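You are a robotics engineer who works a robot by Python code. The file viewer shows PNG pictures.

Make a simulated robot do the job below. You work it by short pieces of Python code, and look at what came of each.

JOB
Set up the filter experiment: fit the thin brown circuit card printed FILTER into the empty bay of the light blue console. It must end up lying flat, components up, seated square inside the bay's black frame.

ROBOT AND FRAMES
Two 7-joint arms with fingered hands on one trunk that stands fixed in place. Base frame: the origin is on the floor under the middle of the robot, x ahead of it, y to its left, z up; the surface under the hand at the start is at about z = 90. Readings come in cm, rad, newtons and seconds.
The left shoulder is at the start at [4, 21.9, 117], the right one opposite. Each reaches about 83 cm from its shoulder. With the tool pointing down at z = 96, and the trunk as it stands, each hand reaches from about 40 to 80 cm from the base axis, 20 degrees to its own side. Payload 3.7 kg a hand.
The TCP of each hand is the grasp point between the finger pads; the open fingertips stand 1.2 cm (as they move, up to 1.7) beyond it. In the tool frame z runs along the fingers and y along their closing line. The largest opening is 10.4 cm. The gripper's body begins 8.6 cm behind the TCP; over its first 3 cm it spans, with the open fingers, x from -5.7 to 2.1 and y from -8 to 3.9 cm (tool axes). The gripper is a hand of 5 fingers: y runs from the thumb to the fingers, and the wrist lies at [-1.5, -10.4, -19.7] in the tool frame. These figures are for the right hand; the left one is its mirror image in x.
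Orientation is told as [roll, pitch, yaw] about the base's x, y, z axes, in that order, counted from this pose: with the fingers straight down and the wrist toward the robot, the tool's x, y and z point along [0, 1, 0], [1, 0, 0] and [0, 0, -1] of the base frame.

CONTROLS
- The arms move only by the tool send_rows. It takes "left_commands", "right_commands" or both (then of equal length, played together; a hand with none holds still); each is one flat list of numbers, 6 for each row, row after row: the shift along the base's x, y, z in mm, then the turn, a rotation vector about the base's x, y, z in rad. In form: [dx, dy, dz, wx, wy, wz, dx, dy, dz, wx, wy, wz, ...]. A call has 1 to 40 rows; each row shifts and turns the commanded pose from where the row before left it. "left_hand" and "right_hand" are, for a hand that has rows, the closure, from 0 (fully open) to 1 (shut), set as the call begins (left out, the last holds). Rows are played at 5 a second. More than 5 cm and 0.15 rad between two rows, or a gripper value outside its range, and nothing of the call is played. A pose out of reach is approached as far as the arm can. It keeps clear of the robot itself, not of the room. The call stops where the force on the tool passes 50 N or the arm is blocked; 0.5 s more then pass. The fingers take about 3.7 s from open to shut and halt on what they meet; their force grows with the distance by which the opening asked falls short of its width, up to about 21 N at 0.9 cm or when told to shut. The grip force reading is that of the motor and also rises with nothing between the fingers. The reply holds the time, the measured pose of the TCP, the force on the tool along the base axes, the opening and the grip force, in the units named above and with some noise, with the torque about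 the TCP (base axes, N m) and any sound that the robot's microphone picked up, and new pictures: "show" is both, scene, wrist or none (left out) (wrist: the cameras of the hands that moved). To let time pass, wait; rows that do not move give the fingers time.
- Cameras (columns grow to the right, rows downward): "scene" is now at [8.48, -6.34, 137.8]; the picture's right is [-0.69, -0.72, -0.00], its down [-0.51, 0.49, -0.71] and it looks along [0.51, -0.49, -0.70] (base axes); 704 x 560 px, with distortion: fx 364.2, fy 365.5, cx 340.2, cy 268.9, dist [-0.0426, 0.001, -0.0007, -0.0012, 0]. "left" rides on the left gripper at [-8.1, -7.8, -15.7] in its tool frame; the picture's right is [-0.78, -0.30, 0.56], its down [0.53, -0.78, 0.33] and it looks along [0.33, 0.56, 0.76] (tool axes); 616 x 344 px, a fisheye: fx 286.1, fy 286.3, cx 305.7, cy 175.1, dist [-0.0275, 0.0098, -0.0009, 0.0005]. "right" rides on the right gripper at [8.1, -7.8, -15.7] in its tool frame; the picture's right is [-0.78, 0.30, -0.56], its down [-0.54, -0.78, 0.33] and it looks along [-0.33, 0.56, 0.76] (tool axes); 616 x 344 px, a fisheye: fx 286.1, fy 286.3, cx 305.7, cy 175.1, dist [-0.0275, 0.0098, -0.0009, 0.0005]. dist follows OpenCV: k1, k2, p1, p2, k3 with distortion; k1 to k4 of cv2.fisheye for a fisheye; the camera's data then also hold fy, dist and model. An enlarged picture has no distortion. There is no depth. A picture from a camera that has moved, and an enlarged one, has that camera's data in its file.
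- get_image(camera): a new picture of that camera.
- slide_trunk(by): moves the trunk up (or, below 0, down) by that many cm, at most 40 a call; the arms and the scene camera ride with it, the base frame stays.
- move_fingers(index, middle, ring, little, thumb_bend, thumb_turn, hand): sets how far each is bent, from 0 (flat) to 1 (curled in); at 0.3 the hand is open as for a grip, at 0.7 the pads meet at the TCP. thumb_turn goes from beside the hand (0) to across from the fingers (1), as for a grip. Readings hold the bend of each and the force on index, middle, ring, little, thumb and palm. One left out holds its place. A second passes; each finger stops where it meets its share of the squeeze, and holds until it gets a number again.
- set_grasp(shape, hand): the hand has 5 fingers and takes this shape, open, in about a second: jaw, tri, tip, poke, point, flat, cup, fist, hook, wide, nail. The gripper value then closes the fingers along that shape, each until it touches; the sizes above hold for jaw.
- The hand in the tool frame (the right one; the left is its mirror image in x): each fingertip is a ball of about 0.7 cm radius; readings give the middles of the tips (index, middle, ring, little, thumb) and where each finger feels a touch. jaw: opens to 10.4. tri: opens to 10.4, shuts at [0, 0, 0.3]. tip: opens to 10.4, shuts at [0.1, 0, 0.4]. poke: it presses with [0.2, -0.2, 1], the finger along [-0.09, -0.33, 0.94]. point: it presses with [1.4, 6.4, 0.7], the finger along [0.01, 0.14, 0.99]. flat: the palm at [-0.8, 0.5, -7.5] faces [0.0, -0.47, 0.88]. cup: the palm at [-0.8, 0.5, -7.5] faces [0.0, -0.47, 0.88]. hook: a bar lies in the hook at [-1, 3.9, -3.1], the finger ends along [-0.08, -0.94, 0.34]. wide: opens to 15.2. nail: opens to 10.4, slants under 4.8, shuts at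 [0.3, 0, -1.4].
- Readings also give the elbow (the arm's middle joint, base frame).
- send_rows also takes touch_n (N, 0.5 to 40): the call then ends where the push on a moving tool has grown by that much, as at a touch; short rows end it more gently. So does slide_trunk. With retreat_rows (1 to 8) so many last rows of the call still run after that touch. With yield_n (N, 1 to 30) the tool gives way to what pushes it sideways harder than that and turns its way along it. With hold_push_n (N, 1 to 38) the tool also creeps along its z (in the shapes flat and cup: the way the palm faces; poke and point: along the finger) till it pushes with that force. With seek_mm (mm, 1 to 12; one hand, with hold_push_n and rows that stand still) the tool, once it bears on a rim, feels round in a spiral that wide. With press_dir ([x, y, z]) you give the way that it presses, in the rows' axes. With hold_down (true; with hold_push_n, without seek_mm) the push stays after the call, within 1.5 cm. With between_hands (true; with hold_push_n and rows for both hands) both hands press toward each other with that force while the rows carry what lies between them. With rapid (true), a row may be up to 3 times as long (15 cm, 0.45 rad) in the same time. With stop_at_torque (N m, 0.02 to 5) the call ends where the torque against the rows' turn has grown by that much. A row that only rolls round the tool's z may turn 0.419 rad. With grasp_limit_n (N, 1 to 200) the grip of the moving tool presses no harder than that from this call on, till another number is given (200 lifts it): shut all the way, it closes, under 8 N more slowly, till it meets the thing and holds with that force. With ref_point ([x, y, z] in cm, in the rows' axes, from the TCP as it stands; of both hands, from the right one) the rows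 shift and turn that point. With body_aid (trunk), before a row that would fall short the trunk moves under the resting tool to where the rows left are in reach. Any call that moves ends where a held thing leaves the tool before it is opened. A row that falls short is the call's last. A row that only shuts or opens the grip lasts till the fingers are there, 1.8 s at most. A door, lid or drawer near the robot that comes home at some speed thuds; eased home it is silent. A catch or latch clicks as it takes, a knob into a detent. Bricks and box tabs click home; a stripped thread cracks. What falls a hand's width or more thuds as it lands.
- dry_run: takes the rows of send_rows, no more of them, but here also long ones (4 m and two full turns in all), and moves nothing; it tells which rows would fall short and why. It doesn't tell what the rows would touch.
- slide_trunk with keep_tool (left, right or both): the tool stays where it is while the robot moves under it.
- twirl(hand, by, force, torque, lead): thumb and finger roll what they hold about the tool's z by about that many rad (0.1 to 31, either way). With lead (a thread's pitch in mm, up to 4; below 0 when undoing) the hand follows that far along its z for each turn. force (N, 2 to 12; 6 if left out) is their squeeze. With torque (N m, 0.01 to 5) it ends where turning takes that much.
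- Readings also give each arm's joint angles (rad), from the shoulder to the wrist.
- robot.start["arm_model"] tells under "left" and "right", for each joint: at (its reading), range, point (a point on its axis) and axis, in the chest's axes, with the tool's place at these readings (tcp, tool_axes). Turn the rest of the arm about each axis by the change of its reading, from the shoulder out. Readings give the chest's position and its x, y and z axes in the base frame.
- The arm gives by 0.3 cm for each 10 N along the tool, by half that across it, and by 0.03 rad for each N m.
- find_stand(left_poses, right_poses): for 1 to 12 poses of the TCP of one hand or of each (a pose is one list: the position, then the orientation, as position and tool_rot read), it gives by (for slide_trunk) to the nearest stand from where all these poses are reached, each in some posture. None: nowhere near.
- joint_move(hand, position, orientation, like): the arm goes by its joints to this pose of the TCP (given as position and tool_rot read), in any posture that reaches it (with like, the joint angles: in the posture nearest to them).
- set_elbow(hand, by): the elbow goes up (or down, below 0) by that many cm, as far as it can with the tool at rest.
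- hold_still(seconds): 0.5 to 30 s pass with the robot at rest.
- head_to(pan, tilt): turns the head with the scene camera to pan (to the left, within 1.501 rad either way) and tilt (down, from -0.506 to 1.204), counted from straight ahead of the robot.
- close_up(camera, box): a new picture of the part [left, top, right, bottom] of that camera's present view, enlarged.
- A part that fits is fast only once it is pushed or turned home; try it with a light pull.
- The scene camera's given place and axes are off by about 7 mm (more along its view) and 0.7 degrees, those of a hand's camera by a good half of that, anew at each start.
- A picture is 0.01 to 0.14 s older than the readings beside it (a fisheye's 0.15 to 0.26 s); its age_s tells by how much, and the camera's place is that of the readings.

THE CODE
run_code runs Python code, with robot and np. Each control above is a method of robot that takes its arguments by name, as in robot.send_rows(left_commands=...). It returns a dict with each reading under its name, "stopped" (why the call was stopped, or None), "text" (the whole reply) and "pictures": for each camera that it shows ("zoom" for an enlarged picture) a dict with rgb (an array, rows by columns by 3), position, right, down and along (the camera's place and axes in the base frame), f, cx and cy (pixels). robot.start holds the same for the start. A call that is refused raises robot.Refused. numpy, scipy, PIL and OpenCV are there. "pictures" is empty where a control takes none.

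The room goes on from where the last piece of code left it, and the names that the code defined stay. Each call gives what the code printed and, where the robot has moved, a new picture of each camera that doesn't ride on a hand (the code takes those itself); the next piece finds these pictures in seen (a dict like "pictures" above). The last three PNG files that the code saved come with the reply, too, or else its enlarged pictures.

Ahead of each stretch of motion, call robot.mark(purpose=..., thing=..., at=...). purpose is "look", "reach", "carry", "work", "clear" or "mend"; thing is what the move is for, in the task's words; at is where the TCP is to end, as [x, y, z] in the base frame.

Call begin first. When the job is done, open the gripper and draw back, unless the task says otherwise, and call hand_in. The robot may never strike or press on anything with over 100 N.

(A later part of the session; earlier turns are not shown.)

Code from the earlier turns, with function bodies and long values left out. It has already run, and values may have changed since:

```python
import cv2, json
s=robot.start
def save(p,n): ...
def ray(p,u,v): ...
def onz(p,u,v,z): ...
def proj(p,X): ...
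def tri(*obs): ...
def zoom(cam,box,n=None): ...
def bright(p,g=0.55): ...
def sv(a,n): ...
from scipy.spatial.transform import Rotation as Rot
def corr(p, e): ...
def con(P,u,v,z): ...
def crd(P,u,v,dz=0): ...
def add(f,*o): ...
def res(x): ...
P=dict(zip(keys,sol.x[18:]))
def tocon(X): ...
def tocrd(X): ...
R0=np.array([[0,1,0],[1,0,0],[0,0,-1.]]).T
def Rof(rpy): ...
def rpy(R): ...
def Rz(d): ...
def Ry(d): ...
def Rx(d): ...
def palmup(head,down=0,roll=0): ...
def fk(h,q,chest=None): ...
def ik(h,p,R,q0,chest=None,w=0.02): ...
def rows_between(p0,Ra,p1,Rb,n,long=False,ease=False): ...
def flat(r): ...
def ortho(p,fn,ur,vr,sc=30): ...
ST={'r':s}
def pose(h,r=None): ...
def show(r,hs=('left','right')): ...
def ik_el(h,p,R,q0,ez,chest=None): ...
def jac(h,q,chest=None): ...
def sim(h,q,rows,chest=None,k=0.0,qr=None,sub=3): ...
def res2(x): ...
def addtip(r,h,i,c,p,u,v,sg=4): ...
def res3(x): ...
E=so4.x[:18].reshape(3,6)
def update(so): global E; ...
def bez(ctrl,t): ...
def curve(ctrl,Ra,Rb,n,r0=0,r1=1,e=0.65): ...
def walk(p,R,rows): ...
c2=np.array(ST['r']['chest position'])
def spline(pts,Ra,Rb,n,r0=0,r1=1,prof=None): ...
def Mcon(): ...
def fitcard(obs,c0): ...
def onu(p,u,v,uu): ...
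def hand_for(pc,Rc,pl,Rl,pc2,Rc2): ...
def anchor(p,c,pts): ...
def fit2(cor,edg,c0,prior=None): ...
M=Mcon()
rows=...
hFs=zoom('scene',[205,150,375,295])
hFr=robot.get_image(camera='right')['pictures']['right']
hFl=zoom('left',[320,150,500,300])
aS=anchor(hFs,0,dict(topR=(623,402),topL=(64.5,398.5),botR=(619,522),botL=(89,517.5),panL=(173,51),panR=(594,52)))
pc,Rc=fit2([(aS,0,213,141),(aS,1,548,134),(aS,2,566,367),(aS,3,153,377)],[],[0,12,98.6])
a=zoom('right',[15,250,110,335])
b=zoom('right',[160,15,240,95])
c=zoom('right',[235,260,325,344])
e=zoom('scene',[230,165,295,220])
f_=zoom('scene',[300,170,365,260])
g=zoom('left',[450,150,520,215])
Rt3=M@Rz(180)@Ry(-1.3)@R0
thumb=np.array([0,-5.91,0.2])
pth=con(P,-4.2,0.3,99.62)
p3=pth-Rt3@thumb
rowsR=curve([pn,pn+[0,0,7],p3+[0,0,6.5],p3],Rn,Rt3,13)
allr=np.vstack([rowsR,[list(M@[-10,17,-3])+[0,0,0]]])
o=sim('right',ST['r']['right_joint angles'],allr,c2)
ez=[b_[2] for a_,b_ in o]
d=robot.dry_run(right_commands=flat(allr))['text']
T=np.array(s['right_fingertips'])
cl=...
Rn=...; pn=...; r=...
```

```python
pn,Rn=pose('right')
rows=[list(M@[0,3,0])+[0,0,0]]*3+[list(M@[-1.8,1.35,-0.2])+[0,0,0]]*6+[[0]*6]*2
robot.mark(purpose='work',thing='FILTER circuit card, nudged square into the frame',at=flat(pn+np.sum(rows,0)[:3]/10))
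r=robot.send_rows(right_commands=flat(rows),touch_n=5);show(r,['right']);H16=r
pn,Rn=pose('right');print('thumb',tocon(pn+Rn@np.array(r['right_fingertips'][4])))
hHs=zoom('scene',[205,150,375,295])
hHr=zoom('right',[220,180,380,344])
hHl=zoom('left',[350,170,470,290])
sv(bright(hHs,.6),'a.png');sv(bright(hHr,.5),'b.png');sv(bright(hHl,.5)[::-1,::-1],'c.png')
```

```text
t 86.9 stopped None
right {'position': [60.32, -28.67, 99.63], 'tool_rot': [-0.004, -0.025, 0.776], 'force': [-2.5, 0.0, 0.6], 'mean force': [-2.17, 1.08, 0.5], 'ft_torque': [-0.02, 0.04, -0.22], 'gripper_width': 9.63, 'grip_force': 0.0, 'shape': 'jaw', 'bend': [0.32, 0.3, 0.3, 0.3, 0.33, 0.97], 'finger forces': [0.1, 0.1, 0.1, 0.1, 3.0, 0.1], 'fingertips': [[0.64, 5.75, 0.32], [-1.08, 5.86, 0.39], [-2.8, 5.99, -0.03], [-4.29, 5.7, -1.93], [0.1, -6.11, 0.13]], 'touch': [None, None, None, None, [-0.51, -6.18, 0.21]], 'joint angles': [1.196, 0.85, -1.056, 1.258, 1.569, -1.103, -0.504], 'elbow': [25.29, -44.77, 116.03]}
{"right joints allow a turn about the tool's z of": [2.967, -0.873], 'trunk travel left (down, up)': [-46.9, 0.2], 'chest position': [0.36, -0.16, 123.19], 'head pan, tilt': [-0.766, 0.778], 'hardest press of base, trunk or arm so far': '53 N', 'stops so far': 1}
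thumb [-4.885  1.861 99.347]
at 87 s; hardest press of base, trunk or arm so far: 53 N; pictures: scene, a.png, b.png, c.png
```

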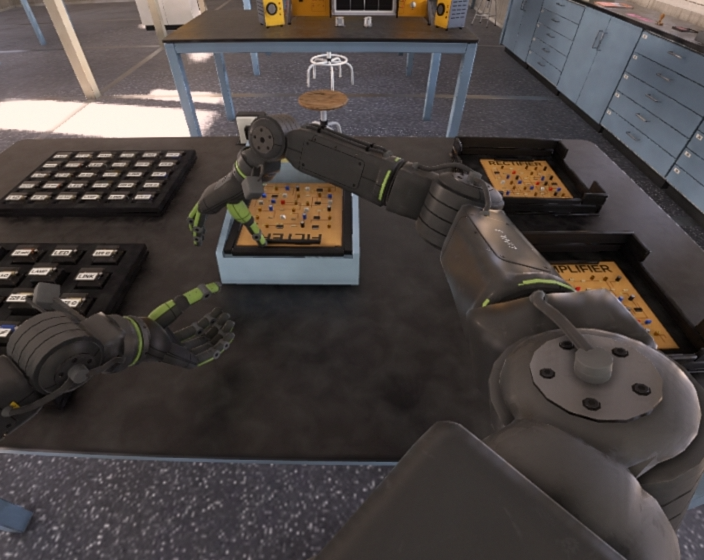

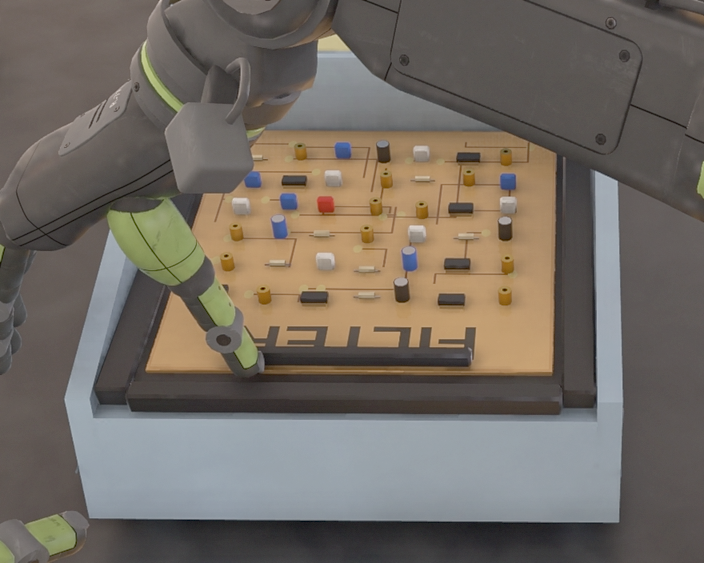

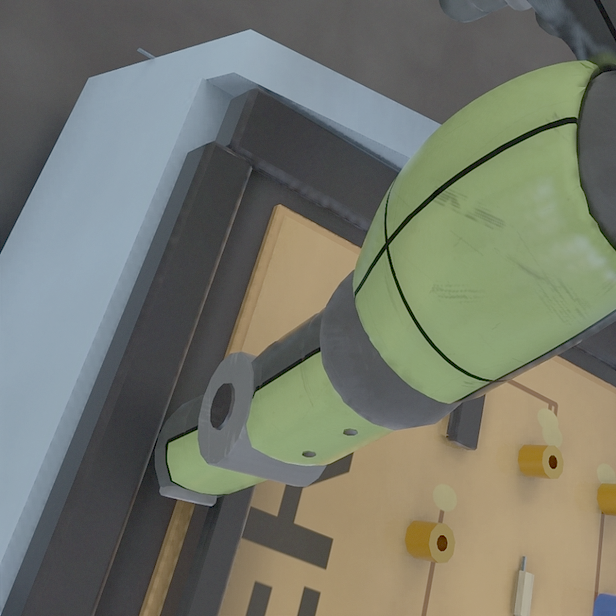

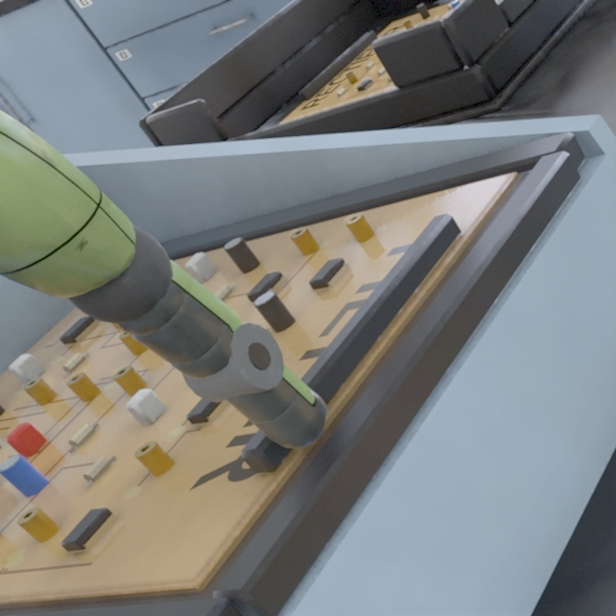

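```python
pn,Rn=pose('right');pend=con(P,21,-4,113)
rowsR=curve([pn,pn+M@[0,-3,8],con(P,0,-4,113),pend],Rn,Rn,14)
o=sim('right',ST['r']['right_joint angles'],rowsR,c2);ez=[b_[2] for a_,b_ in o];print(np.round(ez,1))
d=robot.dry_run(right_commands=flat(rowsR))['text'];print(d)
if d.startswith('every row') and min(ez)>112:
    robot.mark(purpose='clear',thing='FILTER circuit card',at=flat(pend))
    r=robot.send_rows(right_commands=flat(rowsR),left_commands=flat(np.zeros((14,6))),left_hand=0.0,right_hand=0.0);show(r)
    hIs=zoom('scene',[200,130,380,295])
    hIr=zoom('right',[260,65,390,225])
    hIl=zoom('left',[320,150,500,300])
    sv(bright(hIs,.6),'a.png');sv(np.hstack([bright(hIr,.5),bright(hIl,.5)[::-1,::-1]]),'b.png')
    t_=zoom('scene',[440,130,680,350]);sv(bright(t_,.6),'c.png')
```

```text
[116.3 116.7 117.3 117.9 118.5 119.2 119.9 120.7 121.6 122.8 124.2 125.4 126.2 126.7]
every row is in reach
right fingertips at the last pose, as now bent (base frame): [[37.2, -42.3, 112.9], [38.4, -43.5, 112.8], [39.7, -44.6, 113.2], [40.5, -45.9, 115.1], [29.1, -51.1, 112.8]]
t 90.3 stopped None
left {'position': [47.56, -18.57, 100.94], 'tool_rot': [-0.932, 1.424, 0.778], 'force': [0.4, 0.4, 0.7], 'ft_torque': [0.01, -0.02, 0.02], 'gripper_width': 10.4, 'grip_force': 0.0, 'shape': 'jaw', 'bend': [0.3, 0.3, 0.3, 0.33, 0.3, 0.97], 'finger forces': [0.1, 0.0, 0.1, 0.1, 0.0, 0.0], 'fingertips': [[-0.54, 5.9, 0.35], [1.09, 5.87, 0.36], [2.73, 5.94, 0.04], [4.19, 5.42, -1.81], [0.04, -6.01, 0.25]], 'joint angles': [1.286, 0.257, -1.545, 1.613, -1.878, 0.689, -0.119], 'elbow': [34.09, 28.29, 114.41]}
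right {'position': [33.29, -46.75, 113.21], 'tool_rot': [-0.003, -0.027, 0.78], 'force': [-0.6, 0.1, -0.5], 'ft_torque': [-0.01, 0.0, 0.02], 'gripper_width': 10.13, 'grip_force': 0.1, 'shape': 'jaw', 'bend': [0.32, 0.3, 0.3, 0.3, 0.3, 0.97], 'finger forces': [0.0, 0.0, 0.0, 0.0, 0.0, 0.0], 'fingertips': [[0.64, 5.75, 0.32], [-1.08, 5.86, 0.39], [-2.8, 5.99, -0.03], [-4.29, 5.7, -1.93], [0.0, -5.83, 0.19]], 'joint angles': [1.248, 1.841, -1.021, 1.792, 2.182, -1.3, -0.806], 'elbow': [-2.08, -52.92, 126.32]}
{"left joints allow a turn about the tool's z of": [0.698, -4.887], "right joints allow a turn about the tool's z of": [1.92, -1.047], 'trunk travel left (down, up)': [-46.9, 0.2], 'chest position': [0.14, -0.27, 123.27], 'head pan, tilt': [-0.766, 0.778], 'hardest press of base, trunk or arm so far': '53 N', 'stops so far': 1}
at 90 s; hardest press of base, trunk or arm so far: 53 N; pictures: scene, a.png, b.png, c.png
```

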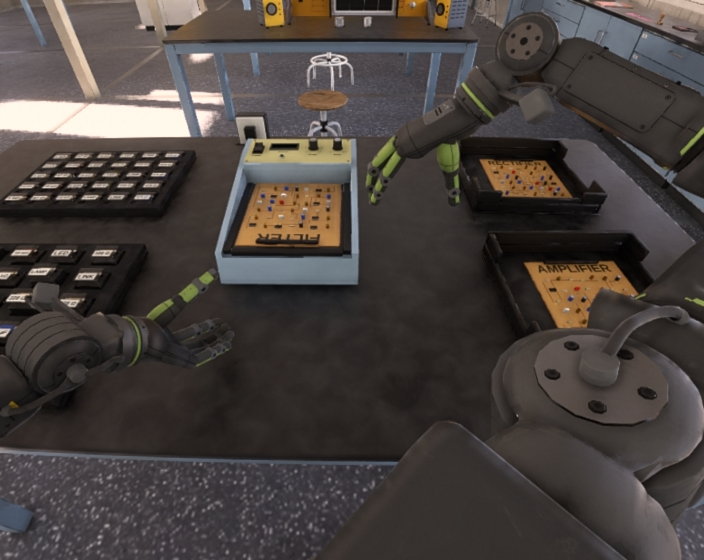

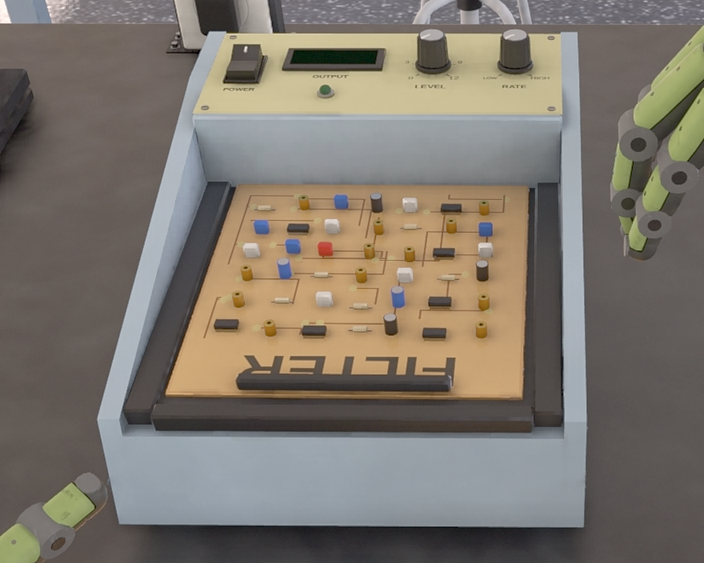

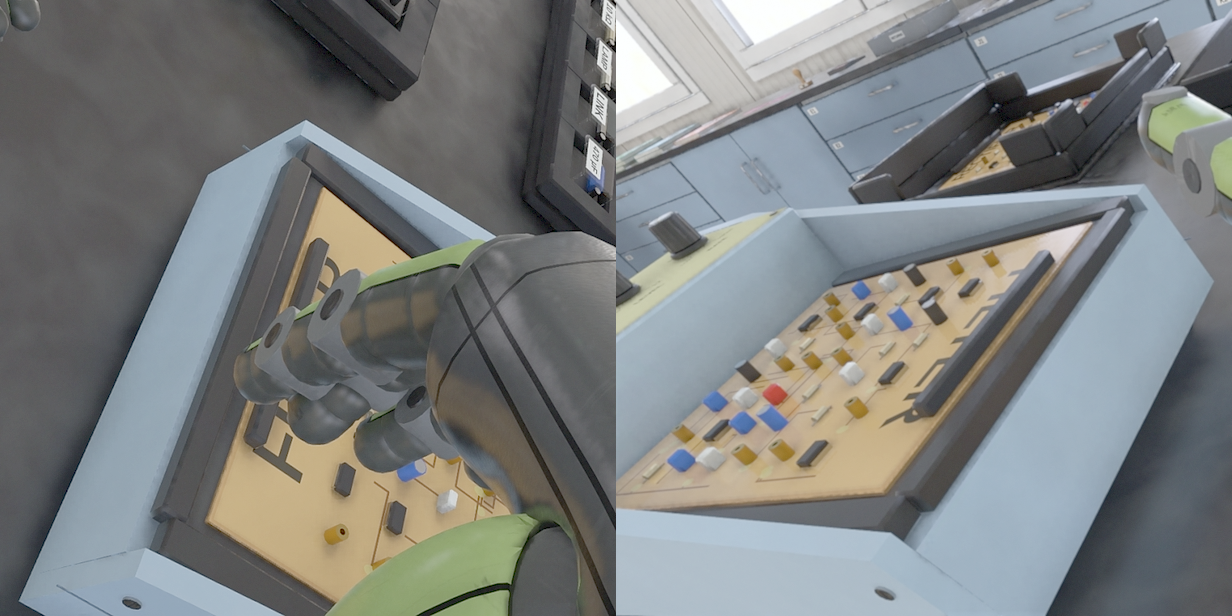

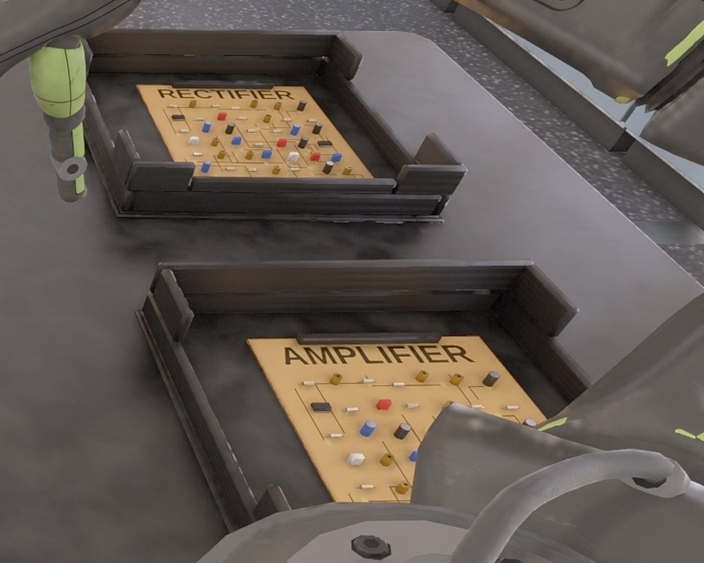

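```python
aS=anchor(hIs,0,dict(topR=(587,422),topL=(97.5,419),botR=(584,527),botL=(119,523),panL=(193,114),panR=(562,115)))
aR=anchor(hIr,1,dict(botR=(19,601),topR=(137,582),topL=(306,121),botL=(207,176)))
pc,Rc=fit2([(aS,0,235,184),(aS,1,529,186),(aS,2,523,397),(aS,3,165,393),(aR,2,206,519),(aR,3,323,187)],[],[0,13,98.2])
S0=corr(s['pictures']['scene'],E[0]);T0=corr(t_,E[0])
print('amplifier card corner before/after',tocon(onz(S0,535.5,237.5,90.8)),tocon(onz(T0,247,339,90.8)))
print('tray corner before/after',tocon(onz(S0,491,228,90.2)),tocon(onz(T0,135,313,90.2)))
```

```text
anchor [-0.  0. -0.] [-0.3  0.2 -0.3 -0.  -0.3  0.   0.5  0.7  0.5 -0.5 -0.2 -0.4 -0.1  0.  -0.1]
anchor [0.009 0.002 0.005] [ 0.9  2.  -1.4 -4.5 -0.4  0.9  1.   1.1  1.8  0.3  1.1]
centre [-0.093 12.93  98.382] rot deg [-0.305 -0.182 -0.334] res [ 2.  -0.2  0.5 -0.2 -0.5  0.8 -1.6  1.3  1.4  1.5 -0.2 -1.7]
[[-10.029  23.988  98.292]
 [  9.971  23.872  98.356]
 [  9.843   1.872  98.473]
 [-10.157   1.988  98.409]]
amplifier card corner before/after [49.221  6.715 90.8  ] [48.831  6.091 90.8  ]
tray corner before/after [41.325 10.38  90.2  ] [40.446  9.976 90.2  ]
at 90 s; hardest press of base, trunk or arm so far: 53 N; pictures: none, as the robot has not moved
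```

Request:
hand_in()

```text
Handed in.
```

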